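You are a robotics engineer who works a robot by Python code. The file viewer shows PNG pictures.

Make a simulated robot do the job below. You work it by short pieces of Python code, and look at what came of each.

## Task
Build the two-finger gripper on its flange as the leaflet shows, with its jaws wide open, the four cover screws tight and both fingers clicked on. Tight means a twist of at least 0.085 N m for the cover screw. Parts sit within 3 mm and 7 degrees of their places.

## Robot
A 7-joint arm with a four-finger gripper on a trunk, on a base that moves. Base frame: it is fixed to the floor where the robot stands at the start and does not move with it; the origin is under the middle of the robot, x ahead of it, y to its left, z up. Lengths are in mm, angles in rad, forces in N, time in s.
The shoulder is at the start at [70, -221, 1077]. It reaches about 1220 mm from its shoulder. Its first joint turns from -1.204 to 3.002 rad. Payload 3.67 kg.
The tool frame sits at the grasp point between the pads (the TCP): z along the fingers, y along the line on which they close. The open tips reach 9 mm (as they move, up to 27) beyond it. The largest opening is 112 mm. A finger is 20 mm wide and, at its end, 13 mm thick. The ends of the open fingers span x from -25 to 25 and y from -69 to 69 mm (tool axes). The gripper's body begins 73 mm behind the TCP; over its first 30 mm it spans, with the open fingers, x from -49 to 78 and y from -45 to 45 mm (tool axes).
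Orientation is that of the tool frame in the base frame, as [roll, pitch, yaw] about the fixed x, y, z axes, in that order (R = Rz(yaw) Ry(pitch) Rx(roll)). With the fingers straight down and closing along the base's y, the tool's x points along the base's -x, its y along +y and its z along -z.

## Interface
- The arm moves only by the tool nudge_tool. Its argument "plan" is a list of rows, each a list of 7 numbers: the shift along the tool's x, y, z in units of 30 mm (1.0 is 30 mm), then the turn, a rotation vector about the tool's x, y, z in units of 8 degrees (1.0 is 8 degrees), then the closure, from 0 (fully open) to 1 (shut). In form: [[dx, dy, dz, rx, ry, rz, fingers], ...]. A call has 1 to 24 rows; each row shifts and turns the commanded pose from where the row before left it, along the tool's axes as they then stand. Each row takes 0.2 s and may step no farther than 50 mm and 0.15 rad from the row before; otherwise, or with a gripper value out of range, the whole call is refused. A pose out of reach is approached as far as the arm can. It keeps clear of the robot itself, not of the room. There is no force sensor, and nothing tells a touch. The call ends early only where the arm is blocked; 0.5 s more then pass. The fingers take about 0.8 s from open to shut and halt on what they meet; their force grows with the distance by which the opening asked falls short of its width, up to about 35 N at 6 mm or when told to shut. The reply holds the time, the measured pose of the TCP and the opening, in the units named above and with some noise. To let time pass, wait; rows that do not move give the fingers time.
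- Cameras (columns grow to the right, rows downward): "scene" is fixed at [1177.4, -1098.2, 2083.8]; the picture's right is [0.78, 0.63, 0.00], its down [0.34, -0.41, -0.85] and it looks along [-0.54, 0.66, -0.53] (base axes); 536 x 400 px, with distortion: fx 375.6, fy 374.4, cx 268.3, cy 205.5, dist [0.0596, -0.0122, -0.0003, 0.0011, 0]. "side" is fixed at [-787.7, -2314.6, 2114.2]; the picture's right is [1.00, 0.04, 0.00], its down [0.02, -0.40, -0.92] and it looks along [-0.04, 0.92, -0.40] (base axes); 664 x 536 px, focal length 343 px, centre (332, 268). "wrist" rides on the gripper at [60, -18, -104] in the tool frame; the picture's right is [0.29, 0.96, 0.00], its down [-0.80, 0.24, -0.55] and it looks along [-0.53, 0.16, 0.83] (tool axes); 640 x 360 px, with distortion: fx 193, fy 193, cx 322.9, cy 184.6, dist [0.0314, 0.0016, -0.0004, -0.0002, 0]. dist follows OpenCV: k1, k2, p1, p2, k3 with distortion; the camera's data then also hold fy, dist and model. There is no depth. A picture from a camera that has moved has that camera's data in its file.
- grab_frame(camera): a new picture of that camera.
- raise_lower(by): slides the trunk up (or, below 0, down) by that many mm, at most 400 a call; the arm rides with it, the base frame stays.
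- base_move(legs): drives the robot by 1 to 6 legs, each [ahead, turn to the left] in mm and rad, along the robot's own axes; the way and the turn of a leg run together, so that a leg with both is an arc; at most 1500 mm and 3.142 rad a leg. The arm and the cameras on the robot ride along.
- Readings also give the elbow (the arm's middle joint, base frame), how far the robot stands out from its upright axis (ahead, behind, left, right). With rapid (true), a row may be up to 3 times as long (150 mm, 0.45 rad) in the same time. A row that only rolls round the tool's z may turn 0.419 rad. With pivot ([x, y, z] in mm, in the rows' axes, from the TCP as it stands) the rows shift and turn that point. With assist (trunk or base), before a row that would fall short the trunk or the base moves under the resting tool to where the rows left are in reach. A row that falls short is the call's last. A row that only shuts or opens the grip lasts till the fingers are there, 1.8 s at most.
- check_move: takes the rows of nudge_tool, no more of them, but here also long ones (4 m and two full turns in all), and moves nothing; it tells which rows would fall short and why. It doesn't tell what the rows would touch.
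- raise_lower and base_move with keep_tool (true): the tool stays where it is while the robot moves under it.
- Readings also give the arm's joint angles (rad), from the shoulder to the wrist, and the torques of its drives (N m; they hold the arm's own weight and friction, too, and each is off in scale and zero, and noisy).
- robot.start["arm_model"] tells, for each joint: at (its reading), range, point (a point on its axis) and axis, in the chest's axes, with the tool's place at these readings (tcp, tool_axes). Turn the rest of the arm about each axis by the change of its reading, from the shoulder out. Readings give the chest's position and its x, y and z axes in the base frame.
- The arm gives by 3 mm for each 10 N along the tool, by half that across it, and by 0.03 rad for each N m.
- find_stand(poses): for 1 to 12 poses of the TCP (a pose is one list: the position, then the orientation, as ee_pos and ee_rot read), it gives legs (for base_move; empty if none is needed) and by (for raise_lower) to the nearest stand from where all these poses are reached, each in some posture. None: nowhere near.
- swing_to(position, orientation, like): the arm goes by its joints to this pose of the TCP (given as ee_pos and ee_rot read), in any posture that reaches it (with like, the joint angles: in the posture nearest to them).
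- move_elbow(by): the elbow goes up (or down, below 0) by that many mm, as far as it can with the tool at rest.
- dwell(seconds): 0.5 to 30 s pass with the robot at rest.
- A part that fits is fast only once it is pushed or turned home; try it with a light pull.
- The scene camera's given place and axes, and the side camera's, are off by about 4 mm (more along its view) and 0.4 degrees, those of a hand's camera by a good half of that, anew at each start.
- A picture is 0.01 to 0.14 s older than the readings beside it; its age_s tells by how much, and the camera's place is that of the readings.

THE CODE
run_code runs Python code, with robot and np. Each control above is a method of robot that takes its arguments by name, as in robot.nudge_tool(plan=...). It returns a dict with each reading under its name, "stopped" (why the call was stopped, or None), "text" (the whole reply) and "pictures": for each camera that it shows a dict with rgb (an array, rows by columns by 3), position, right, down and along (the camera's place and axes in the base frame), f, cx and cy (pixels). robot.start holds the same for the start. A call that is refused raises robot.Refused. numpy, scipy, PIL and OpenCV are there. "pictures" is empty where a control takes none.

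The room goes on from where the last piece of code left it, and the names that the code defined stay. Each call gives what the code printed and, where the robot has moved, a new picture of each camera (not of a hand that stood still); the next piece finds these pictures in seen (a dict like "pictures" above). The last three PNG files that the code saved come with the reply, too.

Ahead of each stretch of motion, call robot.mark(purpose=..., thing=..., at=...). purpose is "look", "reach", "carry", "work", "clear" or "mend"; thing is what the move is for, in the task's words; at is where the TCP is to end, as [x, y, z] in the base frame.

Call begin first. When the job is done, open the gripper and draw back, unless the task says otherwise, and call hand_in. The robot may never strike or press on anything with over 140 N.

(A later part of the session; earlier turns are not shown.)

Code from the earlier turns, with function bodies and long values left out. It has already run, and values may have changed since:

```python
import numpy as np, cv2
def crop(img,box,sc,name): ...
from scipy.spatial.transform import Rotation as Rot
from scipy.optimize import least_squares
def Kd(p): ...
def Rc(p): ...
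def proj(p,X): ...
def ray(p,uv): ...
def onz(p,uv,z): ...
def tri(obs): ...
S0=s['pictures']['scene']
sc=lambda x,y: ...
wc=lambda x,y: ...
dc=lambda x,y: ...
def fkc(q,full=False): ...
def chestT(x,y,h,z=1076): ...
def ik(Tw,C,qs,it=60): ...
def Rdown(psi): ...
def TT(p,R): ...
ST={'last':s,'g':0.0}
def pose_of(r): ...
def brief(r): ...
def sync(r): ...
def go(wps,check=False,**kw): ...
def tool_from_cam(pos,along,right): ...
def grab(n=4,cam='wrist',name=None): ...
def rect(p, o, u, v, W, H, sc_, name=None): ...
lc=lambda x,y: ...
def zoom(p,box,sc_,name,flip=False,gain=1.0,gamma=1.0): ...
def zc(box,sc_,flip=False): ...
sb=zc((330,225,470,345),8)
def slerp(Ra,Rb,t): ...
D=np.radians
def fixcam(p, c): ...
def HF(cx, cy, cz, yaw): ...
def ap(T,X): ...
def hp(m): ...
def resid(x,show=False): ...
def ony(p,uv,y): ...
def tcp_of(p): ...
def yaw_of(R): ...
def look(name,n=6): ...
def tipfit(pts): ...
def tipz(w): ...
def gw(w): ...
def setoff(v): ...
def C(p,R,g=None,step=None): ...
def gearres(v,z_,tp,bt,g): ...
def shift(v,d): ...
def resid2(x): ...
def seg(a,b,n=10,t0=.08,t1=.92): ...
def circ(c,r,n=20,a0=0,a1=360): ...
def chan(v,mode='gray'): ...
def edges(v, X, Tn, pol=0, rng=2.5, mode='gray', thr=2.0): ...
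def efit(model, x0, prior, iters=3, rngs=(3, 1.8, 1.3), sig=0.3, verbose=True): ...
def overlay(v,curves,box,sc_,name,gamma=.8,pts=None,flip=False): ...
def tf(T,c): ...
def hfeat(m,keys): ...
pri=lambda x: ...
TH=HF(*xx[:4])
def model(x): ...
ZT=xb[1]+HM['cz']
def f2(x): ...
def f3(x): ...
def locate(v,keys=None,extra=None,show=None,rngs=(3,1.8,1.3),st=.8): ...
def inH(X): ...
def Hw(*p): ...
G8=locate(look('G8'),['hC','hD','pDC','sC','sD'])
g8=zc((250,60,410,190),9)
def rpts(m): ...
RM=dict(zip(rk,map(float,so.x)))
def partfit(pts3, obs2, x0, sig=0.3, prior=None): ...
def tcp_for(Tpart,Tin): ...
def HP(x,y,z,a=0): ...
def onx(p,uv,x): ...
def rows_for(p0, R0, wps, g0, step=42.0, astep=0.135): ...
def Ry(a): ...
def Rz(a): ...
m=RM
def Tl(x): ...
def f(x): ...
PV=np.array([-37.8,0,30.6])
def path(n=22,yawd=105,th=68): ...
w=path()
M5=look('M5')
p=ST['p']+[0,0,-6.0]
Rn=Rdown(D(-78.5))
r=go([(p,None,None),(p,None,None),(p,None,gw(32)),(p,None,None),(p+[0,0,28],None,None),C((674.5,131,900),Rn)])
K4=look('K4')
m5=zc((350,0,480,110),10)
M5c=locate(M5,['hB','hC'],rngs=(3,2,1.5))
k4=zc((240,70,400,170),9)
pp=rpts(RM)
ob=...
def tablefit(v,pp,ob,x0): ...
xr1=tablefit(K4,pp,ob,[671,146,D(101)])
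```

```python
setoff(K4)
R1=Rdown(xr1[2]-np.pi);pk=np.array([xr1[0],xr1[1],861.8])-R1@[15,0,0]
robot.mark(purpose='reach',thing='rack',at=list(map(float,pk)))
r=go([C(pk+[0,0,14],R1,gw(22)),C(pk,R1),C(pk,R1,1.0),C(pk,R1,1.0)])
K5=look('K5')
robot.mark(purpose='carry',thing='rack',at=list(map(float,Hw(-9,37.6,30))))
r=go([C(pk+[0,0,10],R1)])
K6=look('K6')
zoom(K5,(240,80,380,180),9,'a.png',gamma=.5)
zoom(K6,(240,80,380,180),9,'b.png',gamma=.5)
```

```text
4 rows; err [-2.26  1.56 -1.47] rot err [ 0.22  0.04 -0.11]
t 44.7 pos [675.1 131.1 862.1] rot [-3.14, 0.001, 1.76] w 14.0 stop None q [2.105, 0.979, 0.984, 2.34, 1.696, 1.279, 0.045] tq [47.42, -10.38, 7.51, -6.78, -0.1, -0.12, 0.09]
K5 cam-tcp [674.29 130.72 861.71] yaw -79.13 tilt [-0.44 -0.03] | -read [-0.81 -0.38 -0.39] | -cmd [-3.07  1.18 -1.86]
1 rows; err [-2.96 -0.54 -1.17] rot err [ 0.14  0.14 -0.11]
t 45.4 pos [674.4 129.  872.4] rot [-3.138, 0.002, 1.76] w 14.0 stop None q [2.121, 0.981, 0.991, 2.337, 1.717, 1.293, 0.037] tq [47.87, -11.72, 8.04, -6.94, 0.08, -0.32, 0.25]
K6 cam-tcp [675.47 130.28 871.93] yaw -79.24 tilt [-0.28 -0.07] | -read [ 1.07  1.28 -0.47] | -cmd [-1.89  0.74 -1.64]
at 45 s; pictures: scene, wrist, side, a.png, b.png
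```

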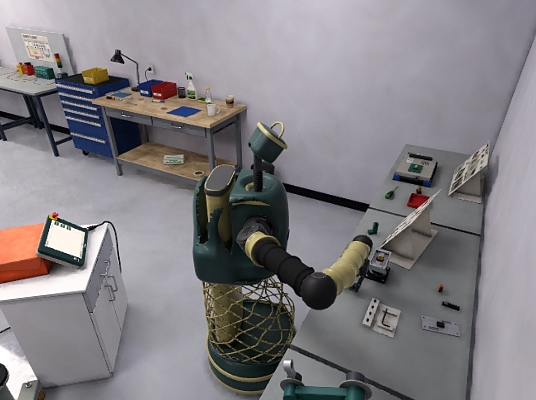

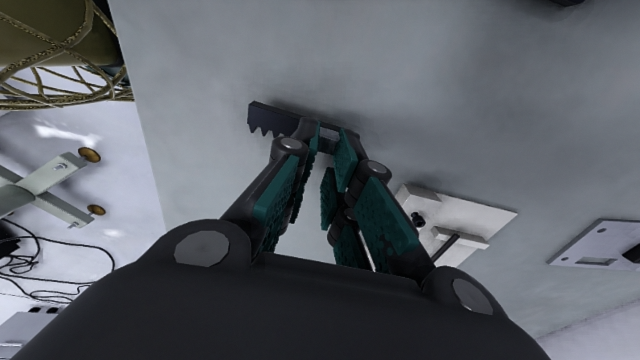

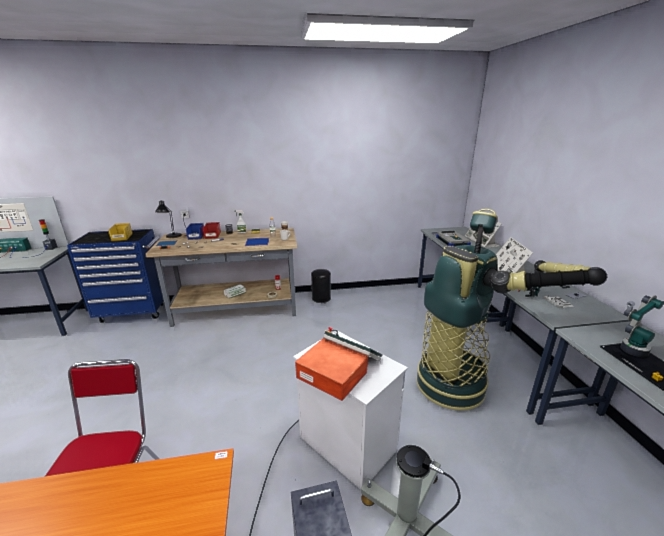

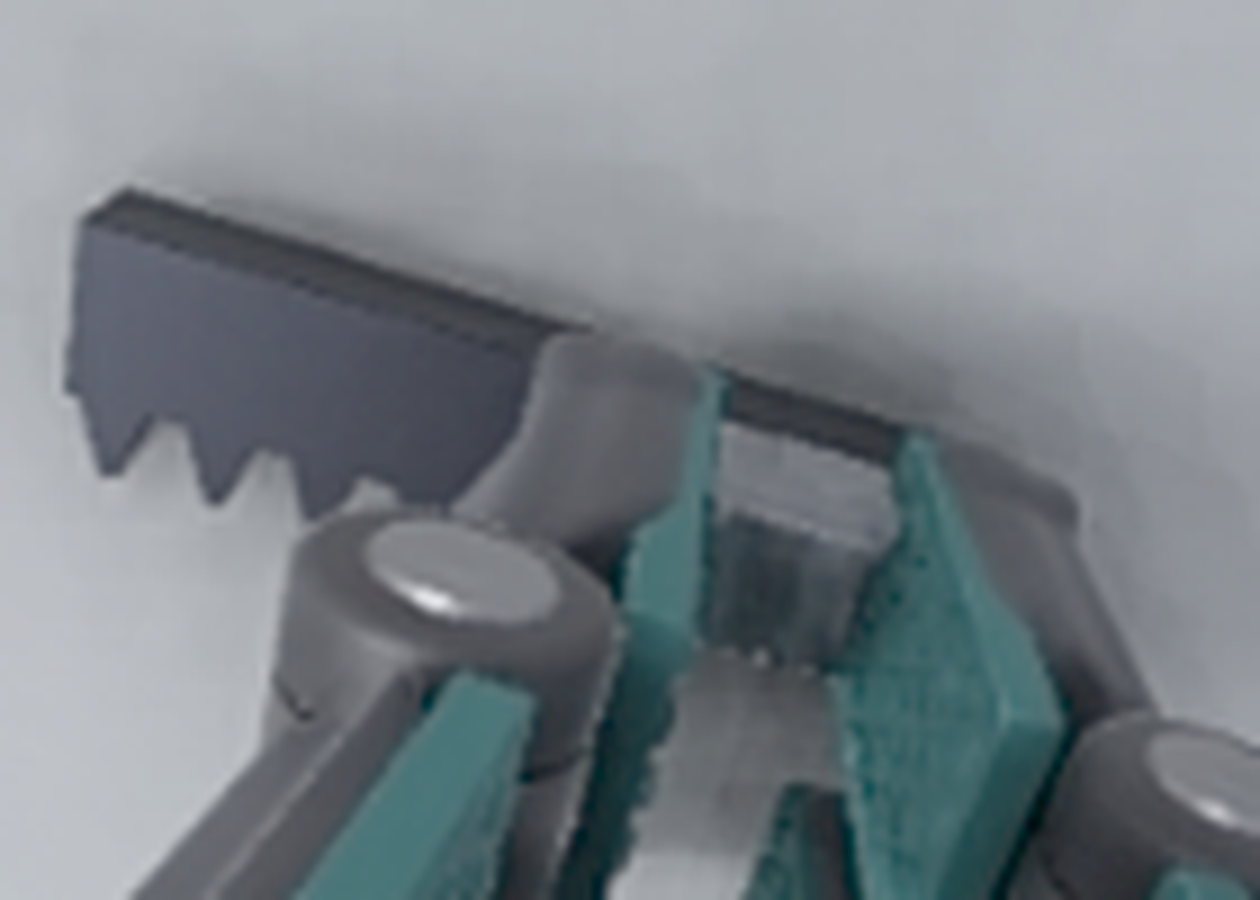

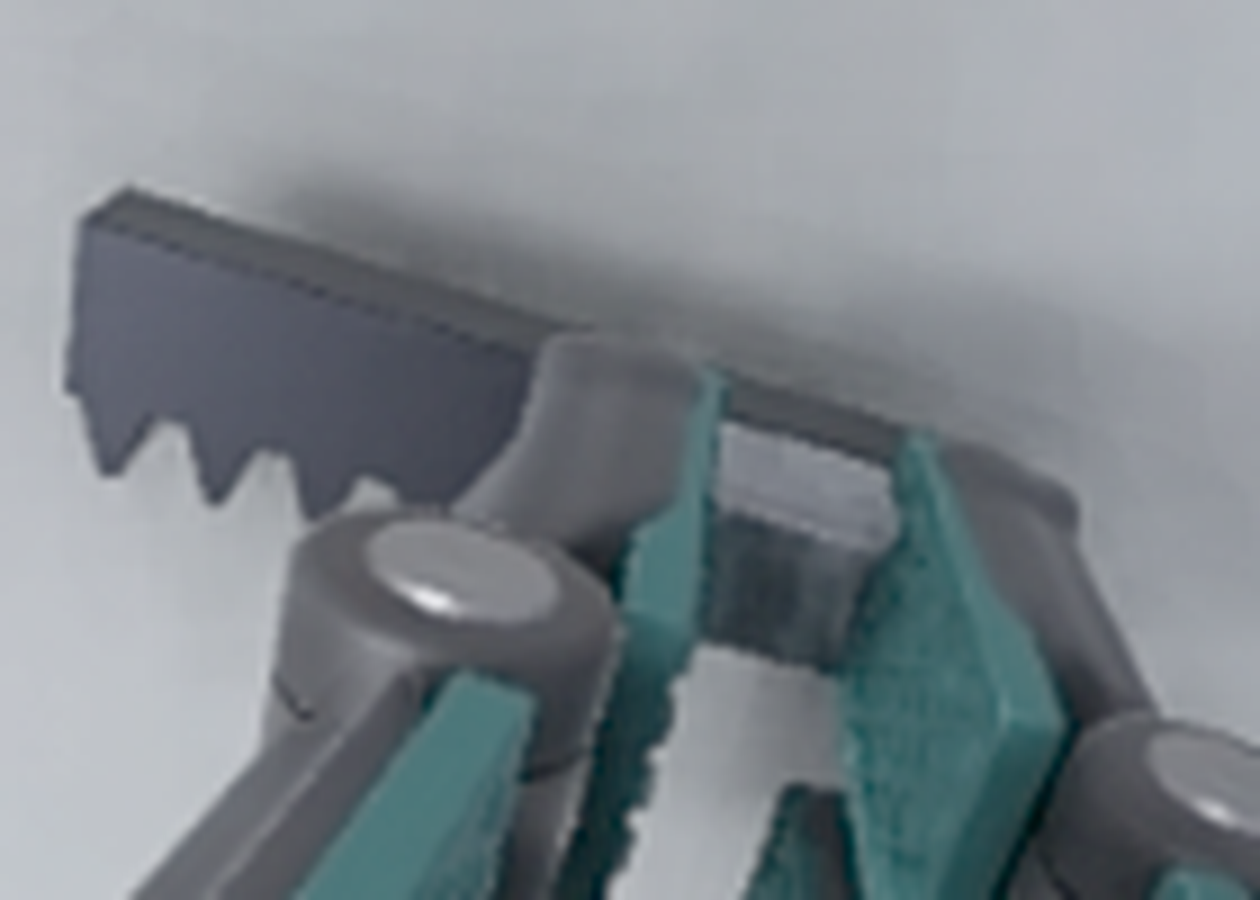

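```python
k6=zc((240,80,380,180),9)
ob=[(k,k6(*v)) for k,v in dict(be_b=(128,185),be_t=(80,219),re_t=(64,388),tt0=(108,478),tt1=(214,508),ppp=(722,423),ppm=(893,472)).items()]
TR=partfit(pp,ob,[15,0,41.5,0,0,np.pi],prior=lambda x:[(x[2]-(K5['tcp'][2]-ZT))/.6,x[3]/.006,x[4]/.006])
print(TR)
ST['dp']=np.array([2.4,.3,1.0]);ST['dR']=np.eye(3)
p1,Rk=tcp_for(HP(-24.4,37.6,10,180),TR);print(p1,yaw_of(Rk))
r=go([C(pk+[0,4,35],R1,None,14),C((676,165,955),slerp(R1,Rk,.3),None,26),C((678,225,980),slerp(R1,Rk,.6),None,26),C(p1+[0,-25,8],Rk,None,26),C(p1,Rk,None,15)])
K7=look('K7')
zoom(K7,(170,50,410,230),6,'a.png',gamma=.7)
```

```text
in tool [14.68  0.39 40.2 ] [ -0.01  -0.22 180.39] max res 1.949979704313248 [0.18 0.09 0.35]
[[ 1.    0.01  0.   14.68]
 [ 0.01 -1.    0.    0.39]
 [ 0.   -0.   -1.   40.2 ]
 [ 0.    0.    0.    1.  ]]
[682.5  346.47 967.68] 11.842714008827839
17 rows; err [-1.3  -0.57 -2.78] rot err [ 0.39  0.13 -0.06]
t 49.2 pos [683.6 346.2 965.9] rot [3.132, -0.001, -2.936] w 14.0 stop None q [2.002, 0.583, 1.283, 1.96, 1.888, 1.393, -1.497] tq [62.03, -6.05, 9.63, -11.84, 0.06, -0.12, 0.09]
K7 cam-tcp [682.69 345.09 965.56] yaw 11.65 tilt [-0.13  0.36] | -read [-0.91 -1.11 -0.34] | -cmd [-2.21 -1.67 -3.12]
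at 49 s; pictures: scene, wrist, side, a.png
```

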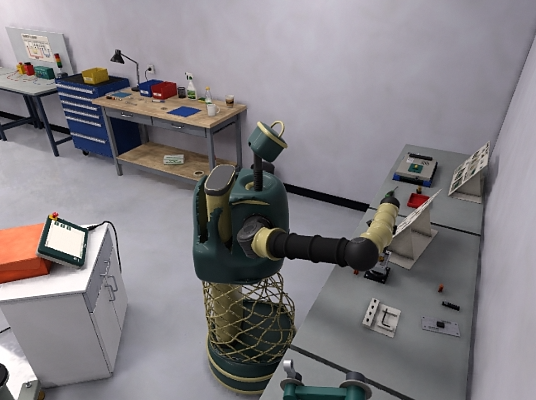

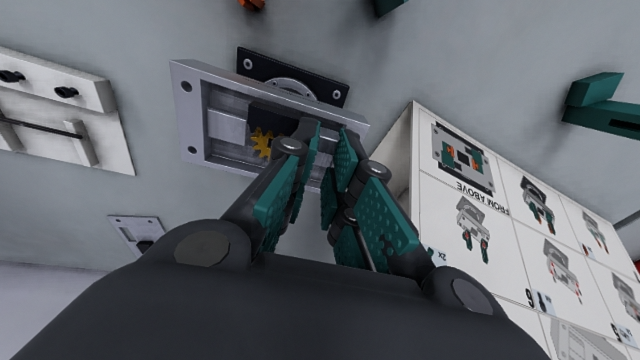

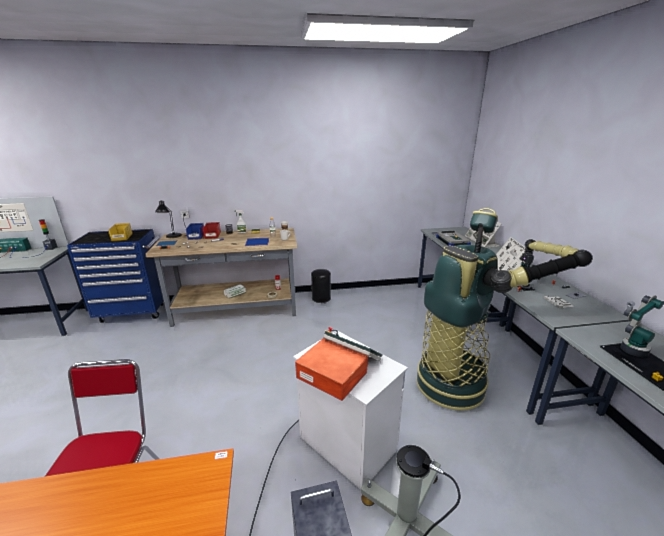

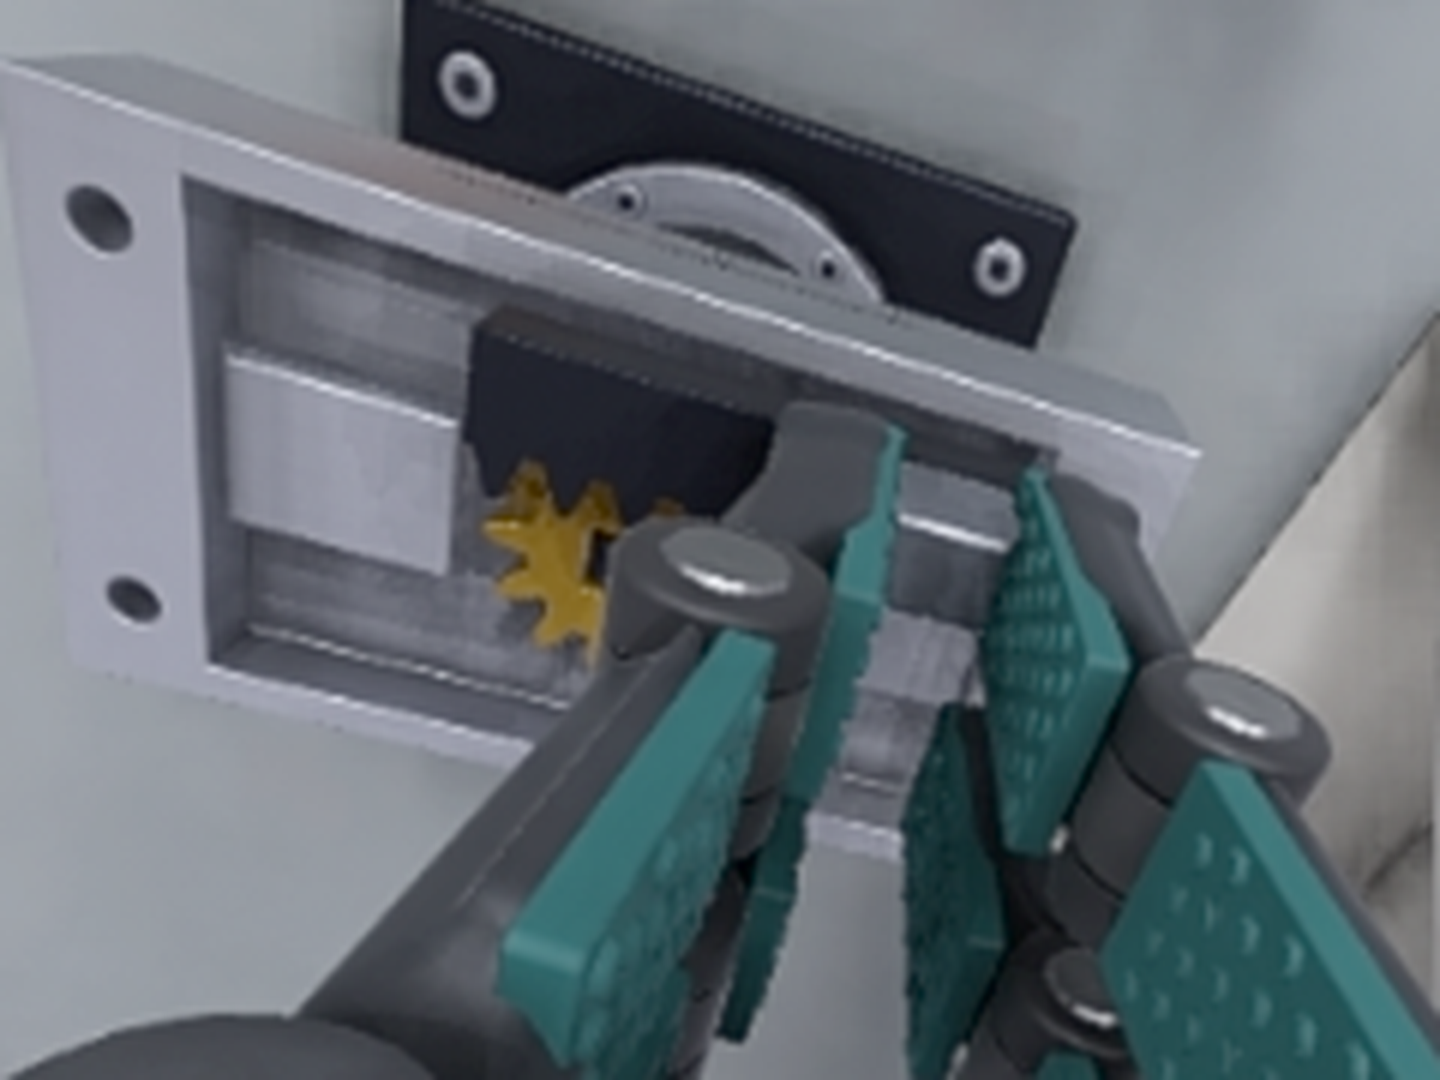

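```python
FK=['hB','hC','pDC.25,.95','pCB','pBA.05,.4','sC','sD']
def partH(v,Tin,sym=0):
    T=np.linalg.inv(TH)@TT(v['tcp'],v['R'])@Tin
    e=Rot.from_matrix(T[:3,:3]).as_euler('xyz',degrees=True);print('part in housing',T[:3,3],'rpy',e);return T
K7=locate(K7,FK);partH(K7,TR);setoff(K7)
r=go([C(*tcp_for(HP(-24.4,37.6,2.0,180),TR))])
K8=locate(look('K8'),FK);partH(K8,TR)
zoom(K8,(230,85,370,185),10,'a.png',gamma=.6)
```

```text
per feature mean px [(0.04, 20), (-0.09, 20), (-0.02, 10), (-0.02, 10), (0.08, 10), (0.01, 16), (0.02, 16)]
corr [-0.16  1.16  0.7 ] [ 0.16 -0.06 -0.08] tcp [682.68 346.47 966.4 ] yaw 11.57 tilt [-0.07  0.52] tcp-cmd [-2.22 -0.29 -2.27]
part in housing [-24.19  37.91   8.72] rpy [ -0.39   0.04 179.72]
1 rows; err [-1.21 -0.26 -1.25] rot err [ 0.19 -0.13  0.12]
t 49.9 pos [683.5 346.5 960.7] rot [-3.14, 0.002, -2.928] w 14.0 stop None q [1.997, 0.578, 1.276, 1.96, 1.88, 1.393, -1.503] tq [63.01, -5.58, 10.61, -10.42, -0.08, -0.34, 0.08]
K8 cam-tcp [682.95 345.87 960.06] yaw 12.13 tilt [ 0.21 -0.08] | -read [-0.55 -0.63 -0.64] | -cmd [-1.76 -0.89 -1.89]
per feature mean px [(0.06, 20), (-0.15, 20), (-0.08, 10), (-0.05, 10), (0.05, 10), (-0.03, 16), (-0.0, 16)]
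corr [0.25 0.88 0.17] [ 0.11  0.03 -0.  ] tcp [683.15 346.95 960.26] yaw 12.13 tilt [0.18 0.03] tcp-cmd [-1.57  0.19 -1.69]
part in housing [-23.53  37.77   2.53] rpy [   0.14    0.19 -179.72]
at 50 s; pictures: scene, wrist, side, a.png
```

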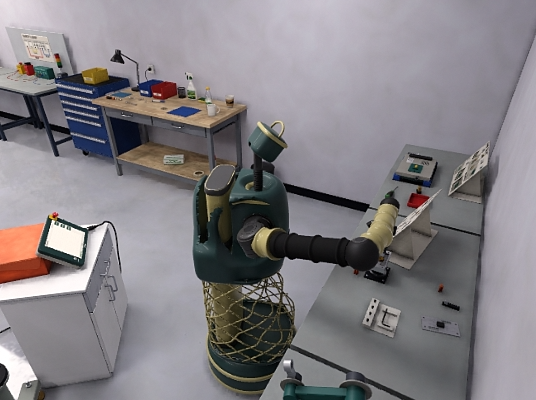

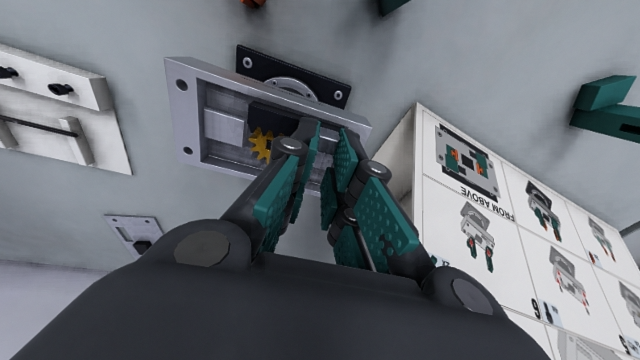

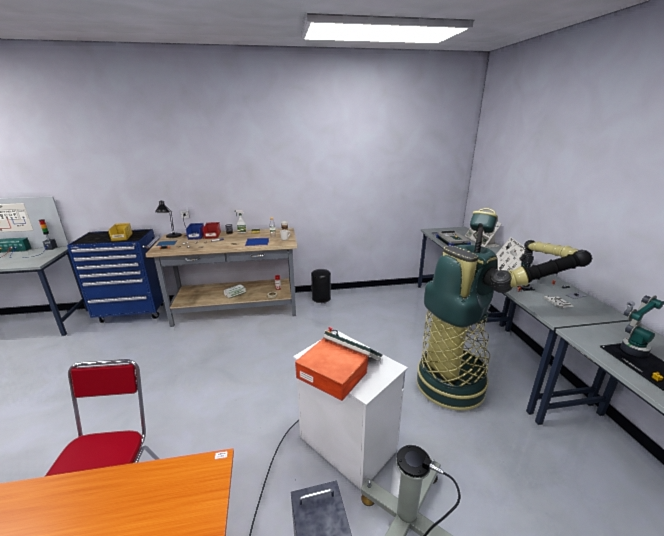

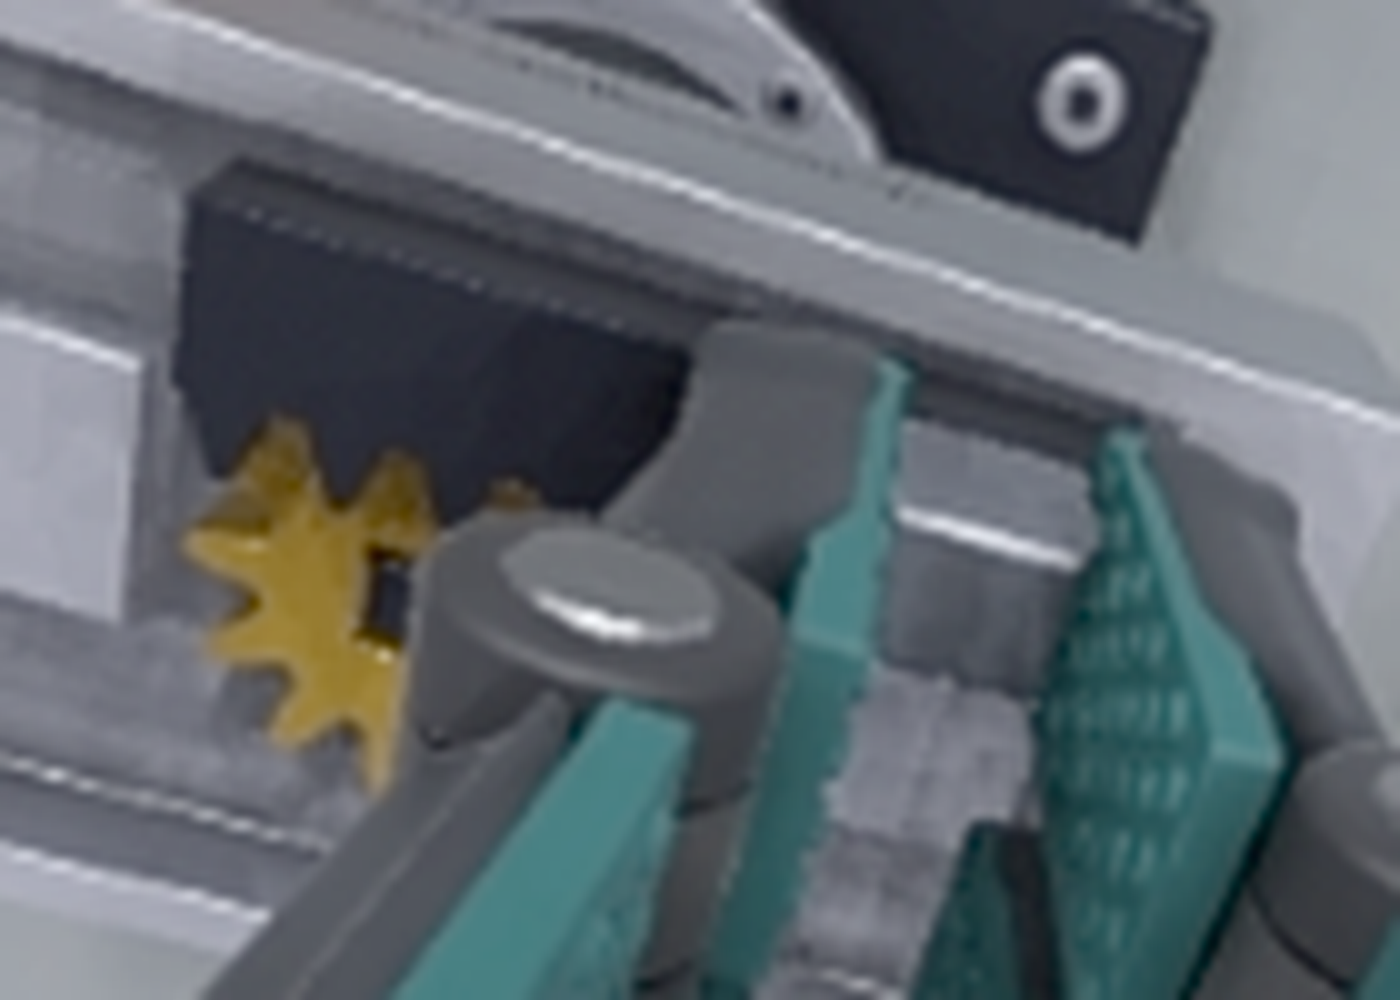

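```python
setoff(K8)
r=go([C(*tcp_for(HP(-24.5,37.55,1.5,180),TR)),C(*tcp_for(HP(-24.5,37.55,-4,180),TR),None,3)])
K9=locate(look('K9'),FK);partH(K9,TR)
zoom(K9,(230,85,370,185),10,'a.png',gamma=.6)
```

```text
3 rows; err [-0.57  0.99 -0.76] rot err [-0.03 -0.07 -0.11]
t 50.8 pos [683.4 347.2 954.6] rot [-3.139, -0.003, -2.937] w 14.0 stop None q [1.991, 0.574, 1.269, 1.96, 1.88, 1.388, -1.494] tq [63.63, -5.84, 10.34, -9.97, -0.06, -0.2, 0.08]
K9 cam-tcp [682.94 346.28 953.78] yaw 11.69 tilt [-0.26 -0.33] | -read [-0.46 -0.92 -0.82] | -cmd [-1.04  0.08 -1.58]
per feature mean px [(0.04, 20), (-0.14, 20), (0.03, 9), (-0.01, 10), (0.06, 10), (-0.04, 16), (-0.04, 16)]
corr [-0.71  0.45 -0.1 ] [ 0.12 -0.07 -0.08] tcp [682.39 346.87 953.8 ] yaw 11.61 tilt [-0.19 -0.21] tcp-cmd [-1.58  0.67 -1.56]
part in housing [-24.58  37.86  -3.82] rpy [  0.31  -0.22 179.77]
at 51 s; pictures: scene, wrist, side, a.png
```

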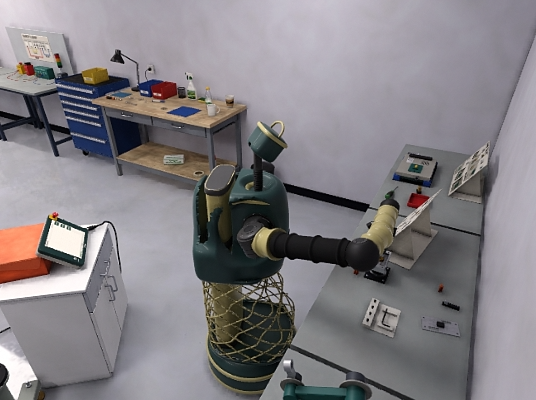

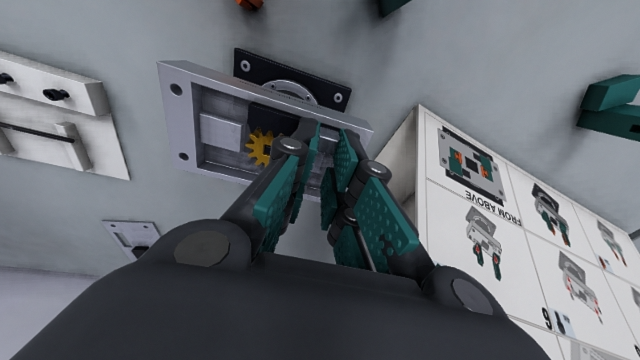

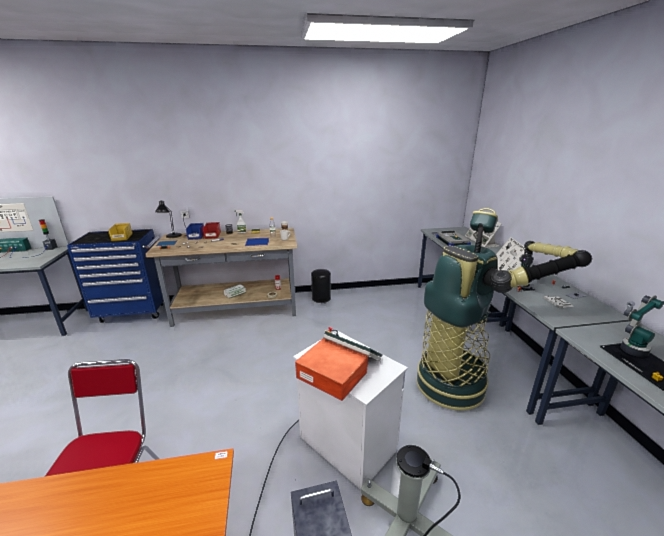

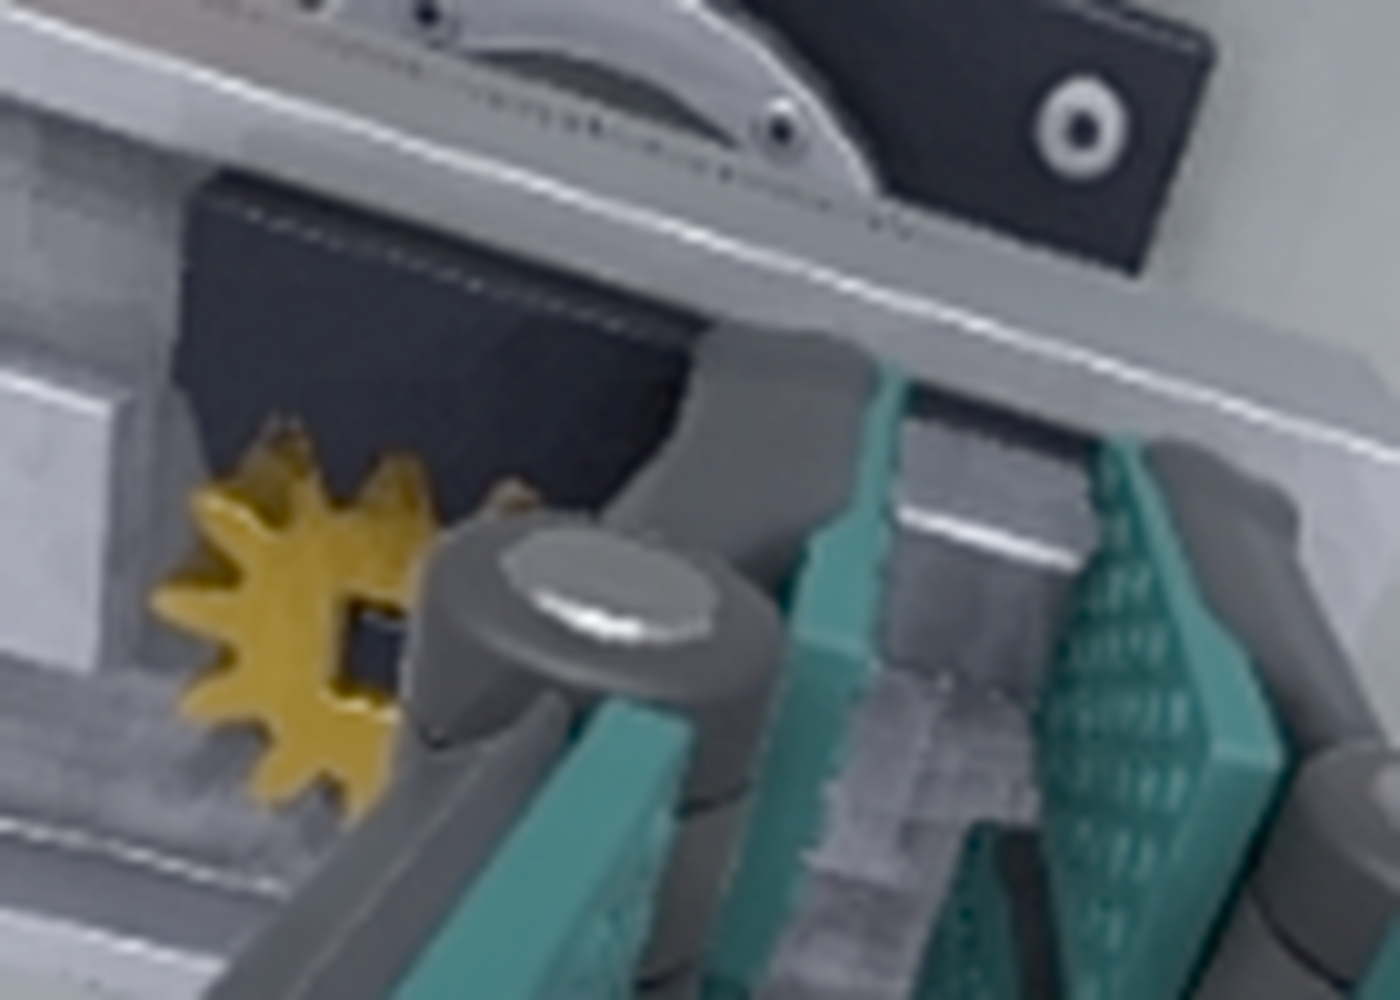

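```python
setoff(K9)
pe,Re=tcp_for(HP(-24.5,37.6,-11.2,180),TR)
r=go([C(pe,Re,None,4),C(pe,Re)])
robot.mark(purpose='clear',thing='rack',at=list(map(float,pe+[25,-25,45])))
r=go([C(pe,Re,gw(26)),C(pe+[0,0,22],Re),C(pe+[36,-24,40],Rdown(D(3)),gw(36))])
K10=locate(look('K10'),['hC','hD','pDC','pCB.05,.5'])
zoom(K10,(230,30,430,170),7,'a.png',gamma=.6)
zoom(M5,(510,120,630,230),10,'b.png',gamma=.6)
```

```text
3 rows; err [-1.08  0.02  0.26] rot err [ 0.04 -0.42  0.  ]
t 51.5 pos [682.9 345.8 948.3] rot [3.139, 0.007, -2.931] w 14.0 stop None q [1.988, 0.578, 1.264, 1.97, 1.861, 1.375, -1.492] tq [57.79, -5.86, 8.71, -7.46, 0.58, -0.21, 0.31]
4 rows; err [ 1.02 -0.18 -1.04] rot err [0.08 0.1  0.02]
t 53.0 pos [721.  321.6 987. ] rot [3.139, -0.002, -3.085] w 36.0 stop None q [2.039, 0.639, 1.262, 1.934, 1.915, 1.424, -1.438] tq [61.88, -5.43, 10.24, -11.02, -0.14, -0.28, 0.19]
K10 cam-tcp [718.83 321.04 985.58] yaw 3.17 tilt [-0.21 -0.03] | -read [-2.17 -0.56 -1.42] | -cmd [-1.15 -0.74 -2.46]
per feature mean px [(-0.16, 20), (-0.12, 20), (-0.03, 10), (-0.03, 10)]
corr [0.07 0.31 0.71] [ 0.02 -0.   -0.02] tcp [718.92 321.37 986.3 ] yaw 3.15 tilt [-0.2  -0.01] tcp-cmd [-1.06 -0.41 -1.73]
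at 53 s; pictures: scene, wrist, side, a.png, b.png
```

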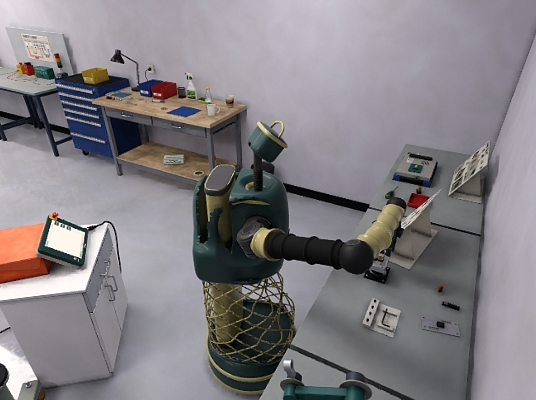

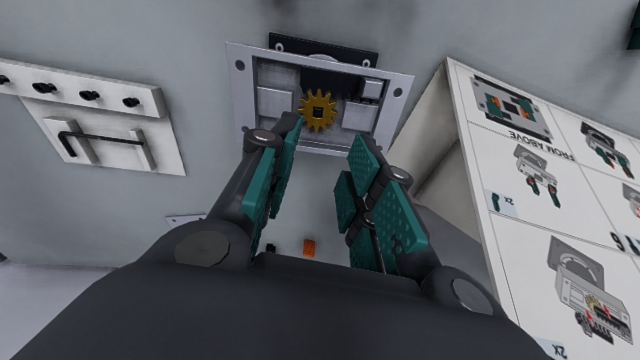

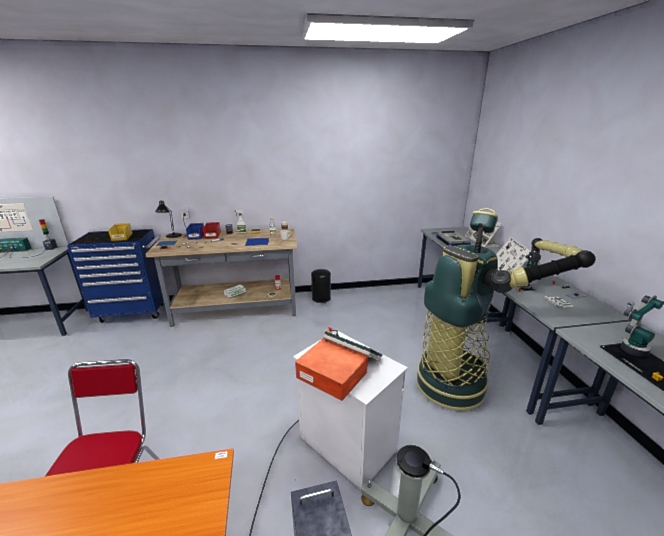

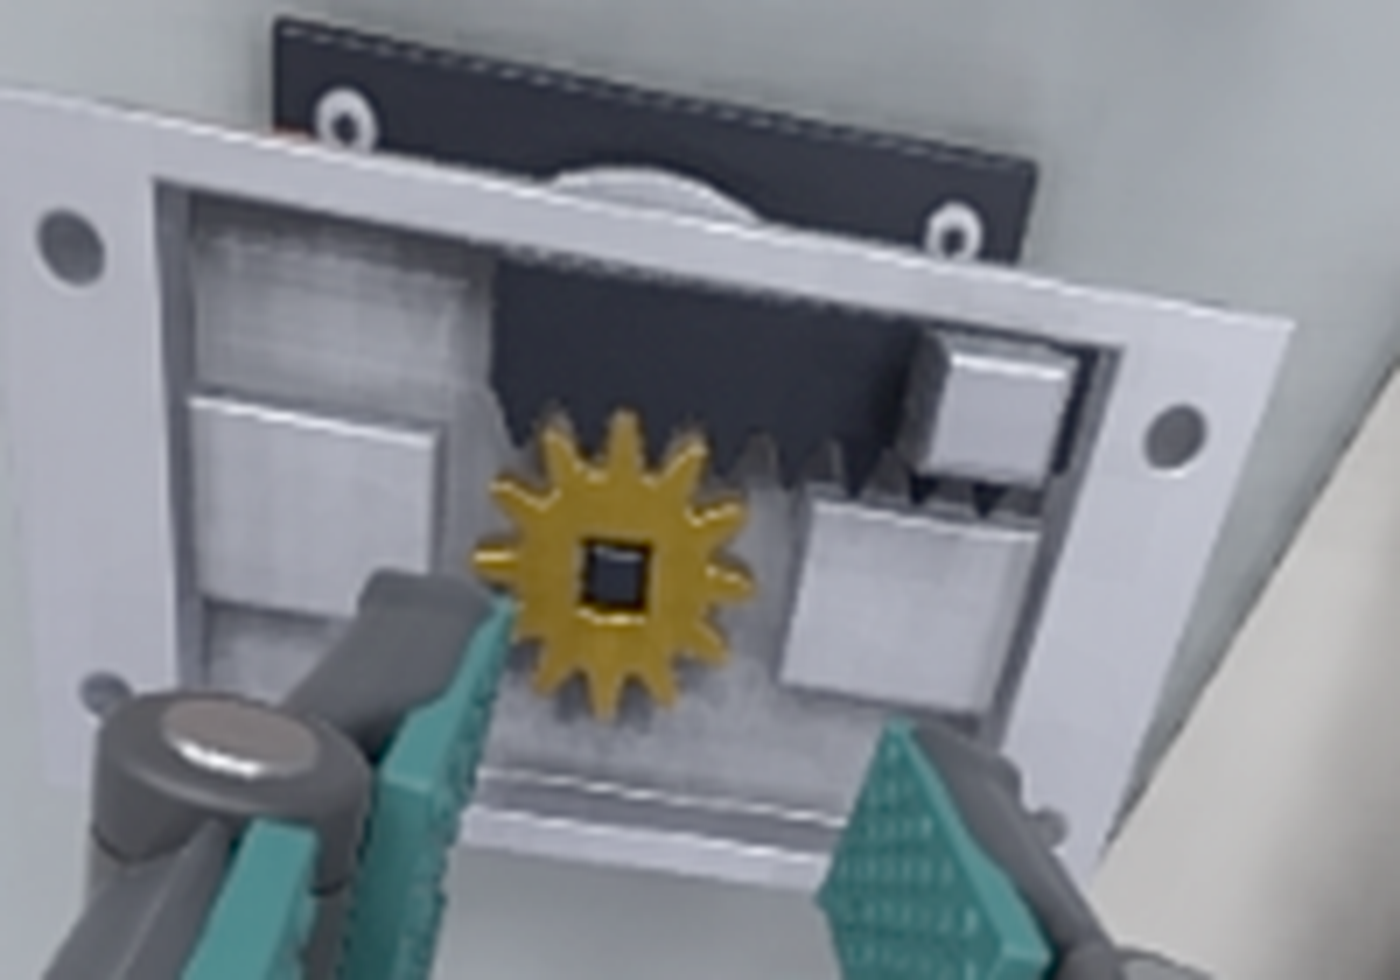

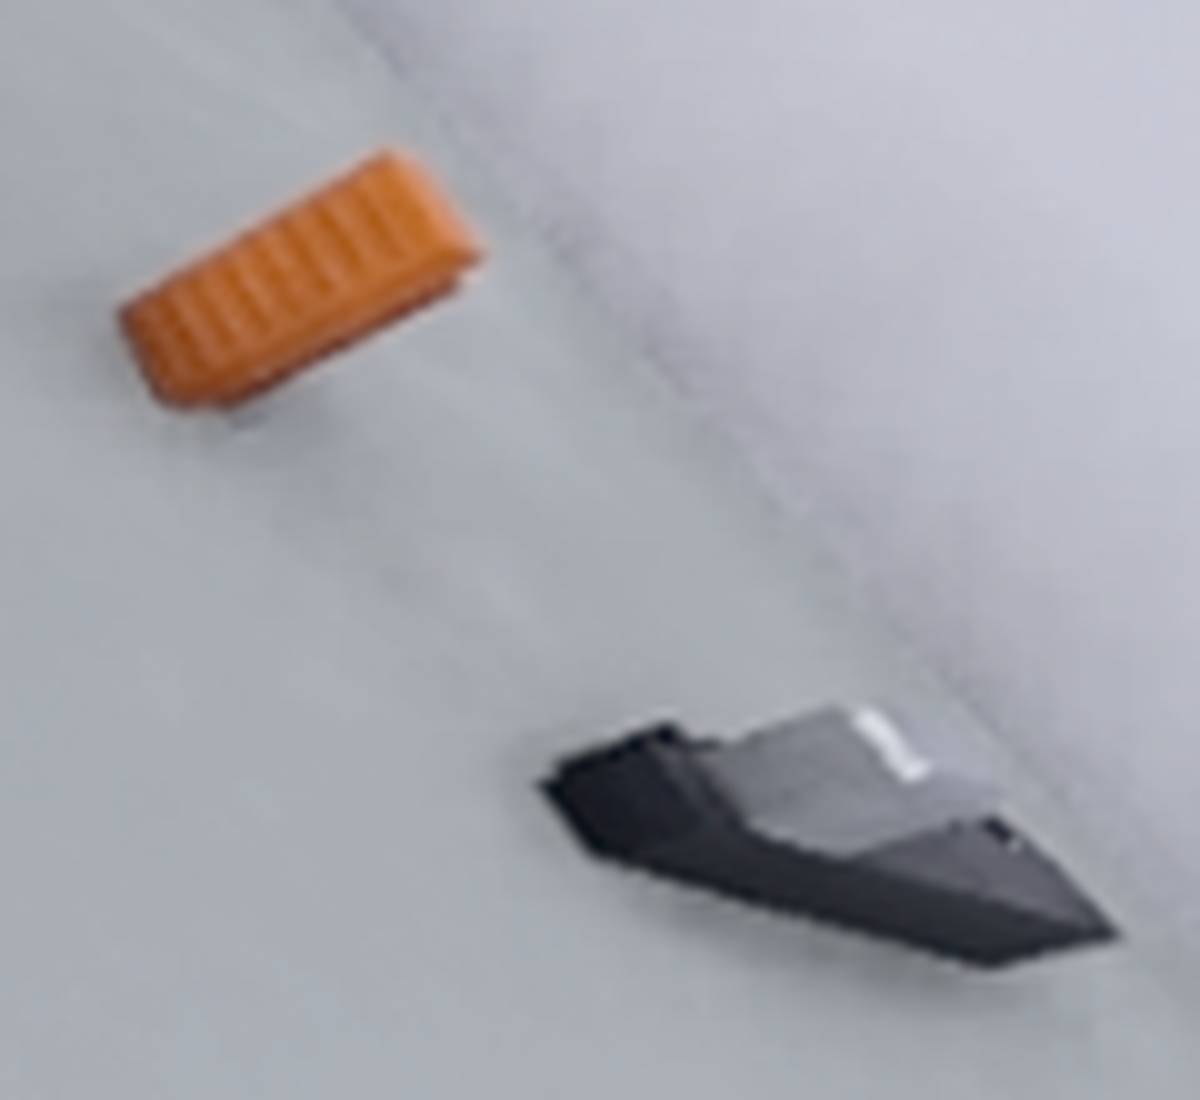

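```python
def rackwire(m):
    pts=[(m['xb'],m['y0']),(m['xb'],m['ye']),(m['xr'],m['ye'])]
    for i in range(8):
        y=m['t1']-i*m['pitch'];pts+=[(m['xr'],y+3.3),(m['xt'],y+.4),(m['xt'],y-.4),(m['xr'],y-3.3)]
    pts+=[(m['xr'],m['y0']),pts[0]]
    out=[np.linspace((*a,m['rh']),(*b,m['rh']),max(2,int(np.hypot(a[0]-b[0],a[1]-b[1])/1.5))) for a,b in zip(pts,pts[1:])]
    q=[(a*(m['px']-1.2),b*(m['py']-1.2),m['ph']) for a,b in[(1,1),(1,-1),(-1,-1),(-1,1),(1,1)]]
    out+=[np.linspace(a,b,7) for a,b in zip(q,q[1:])]
    return np.vstack(out)
overlay(K10,[ap(HP(-24.5,37.6,-11.3,180),rackwire(RM))],(285,55,400,120),13,'a.png',gamma=.5)
m5b=zc((510,120,630,230),10)
ob=[(k,m5b(*v)) for k,v in dict(be_b=(990,970),be_t=(1124,935),b0_b=(590,855),r0_b=(537,786),b0_t=(728,830)).items()]
xr2=tablefit(M5c,pp,ob[:4],[1020,305,D(-70)])
print(proj(S0,ap(HF(xr2[0],xr2[1],ZT,xr2[2]),[pp['be_b'],pp['b0_b']])),sb(1032,688),sb(897,640))
print('pad2 foot',onz(M5c,[m5b(117,315),m5b(165,405)],ZT))
```

```text
[1014.58  313.72] -79.1639491753897 [[ 0.25 -0.48  0.16  0.06]
 [-0.09  0.32  0.13 -0.32]]
[[454.95 308.83]
 [438.38 303.2 ]] (458.5, 310.5) (441.625, 304.5)
pad2 foot [[964.09 395.6  820.34]
 [965.17 374.42 820.34]]
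at 53 s; pictures: a.png
```

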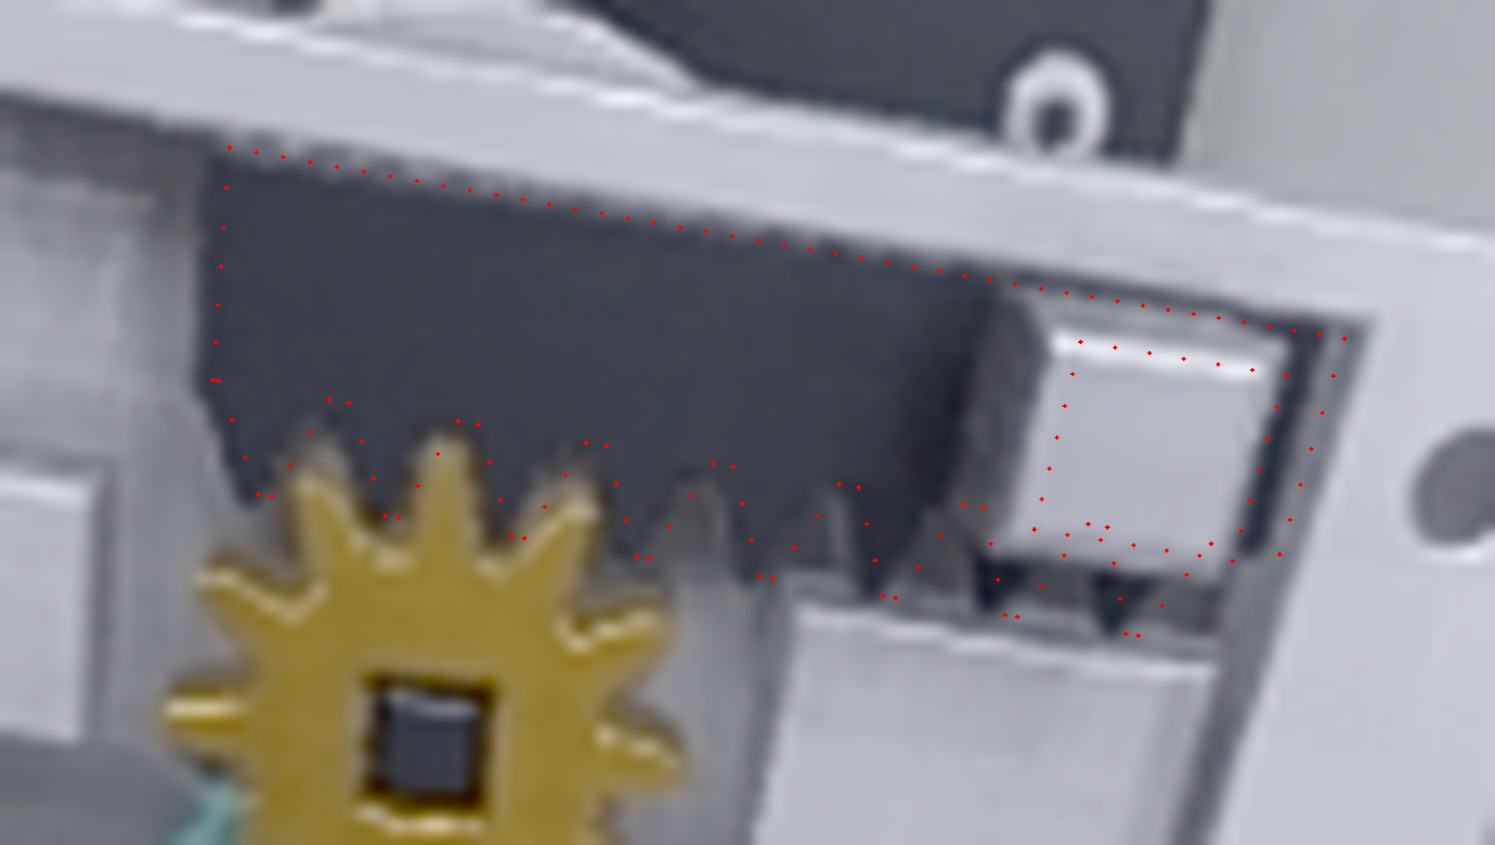

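```python
setoff(K10)
R2=Rdown(xr2[2]);pk=np.array([xr2[0],xr2[1],861.8])-R2@[15,0,0]
w=[C((850,295,975),slerp(ST['R'],R2,.45)),C((980,297,935),slerp(ST['R'],R2,.92)),C(pk+[0,0,36],R2,None,27)]
go(w,check=True)
robot.mark(purpose='reach',thing='rack',at=list(map(float,pk)))
r=go(w)
L1=look('L1')
zoom(L1,(270,80,410,170),10,'a.png',gamma=.55)
```

```text
13 every row is in reach
13 rows; err [-0.97  0.6  -1.53] rot err [ 0.24 -0.2   0.22]
t 56.2 pos [1017.5  300.   898. ] rot [3.134, -0.004, 1.765] w 36.0 stop None q [1.909, 0.588, 1.065, 1.306, 1.925, 1.347, -0.606] tq [75.68, -6.32, 9.28, -12.01, -0.19, -0.43, 0.29]
L1 cam-tcp [1018.19  300.22  896.2 ] yaw -78.99 tilt [0.31 0.37] | -read [ 0.69  0.22 -1.8 ] | -cmd [-0.28  0.82 -3.33]
at 56 s; pictures: scene, wrist, side, a.png
```

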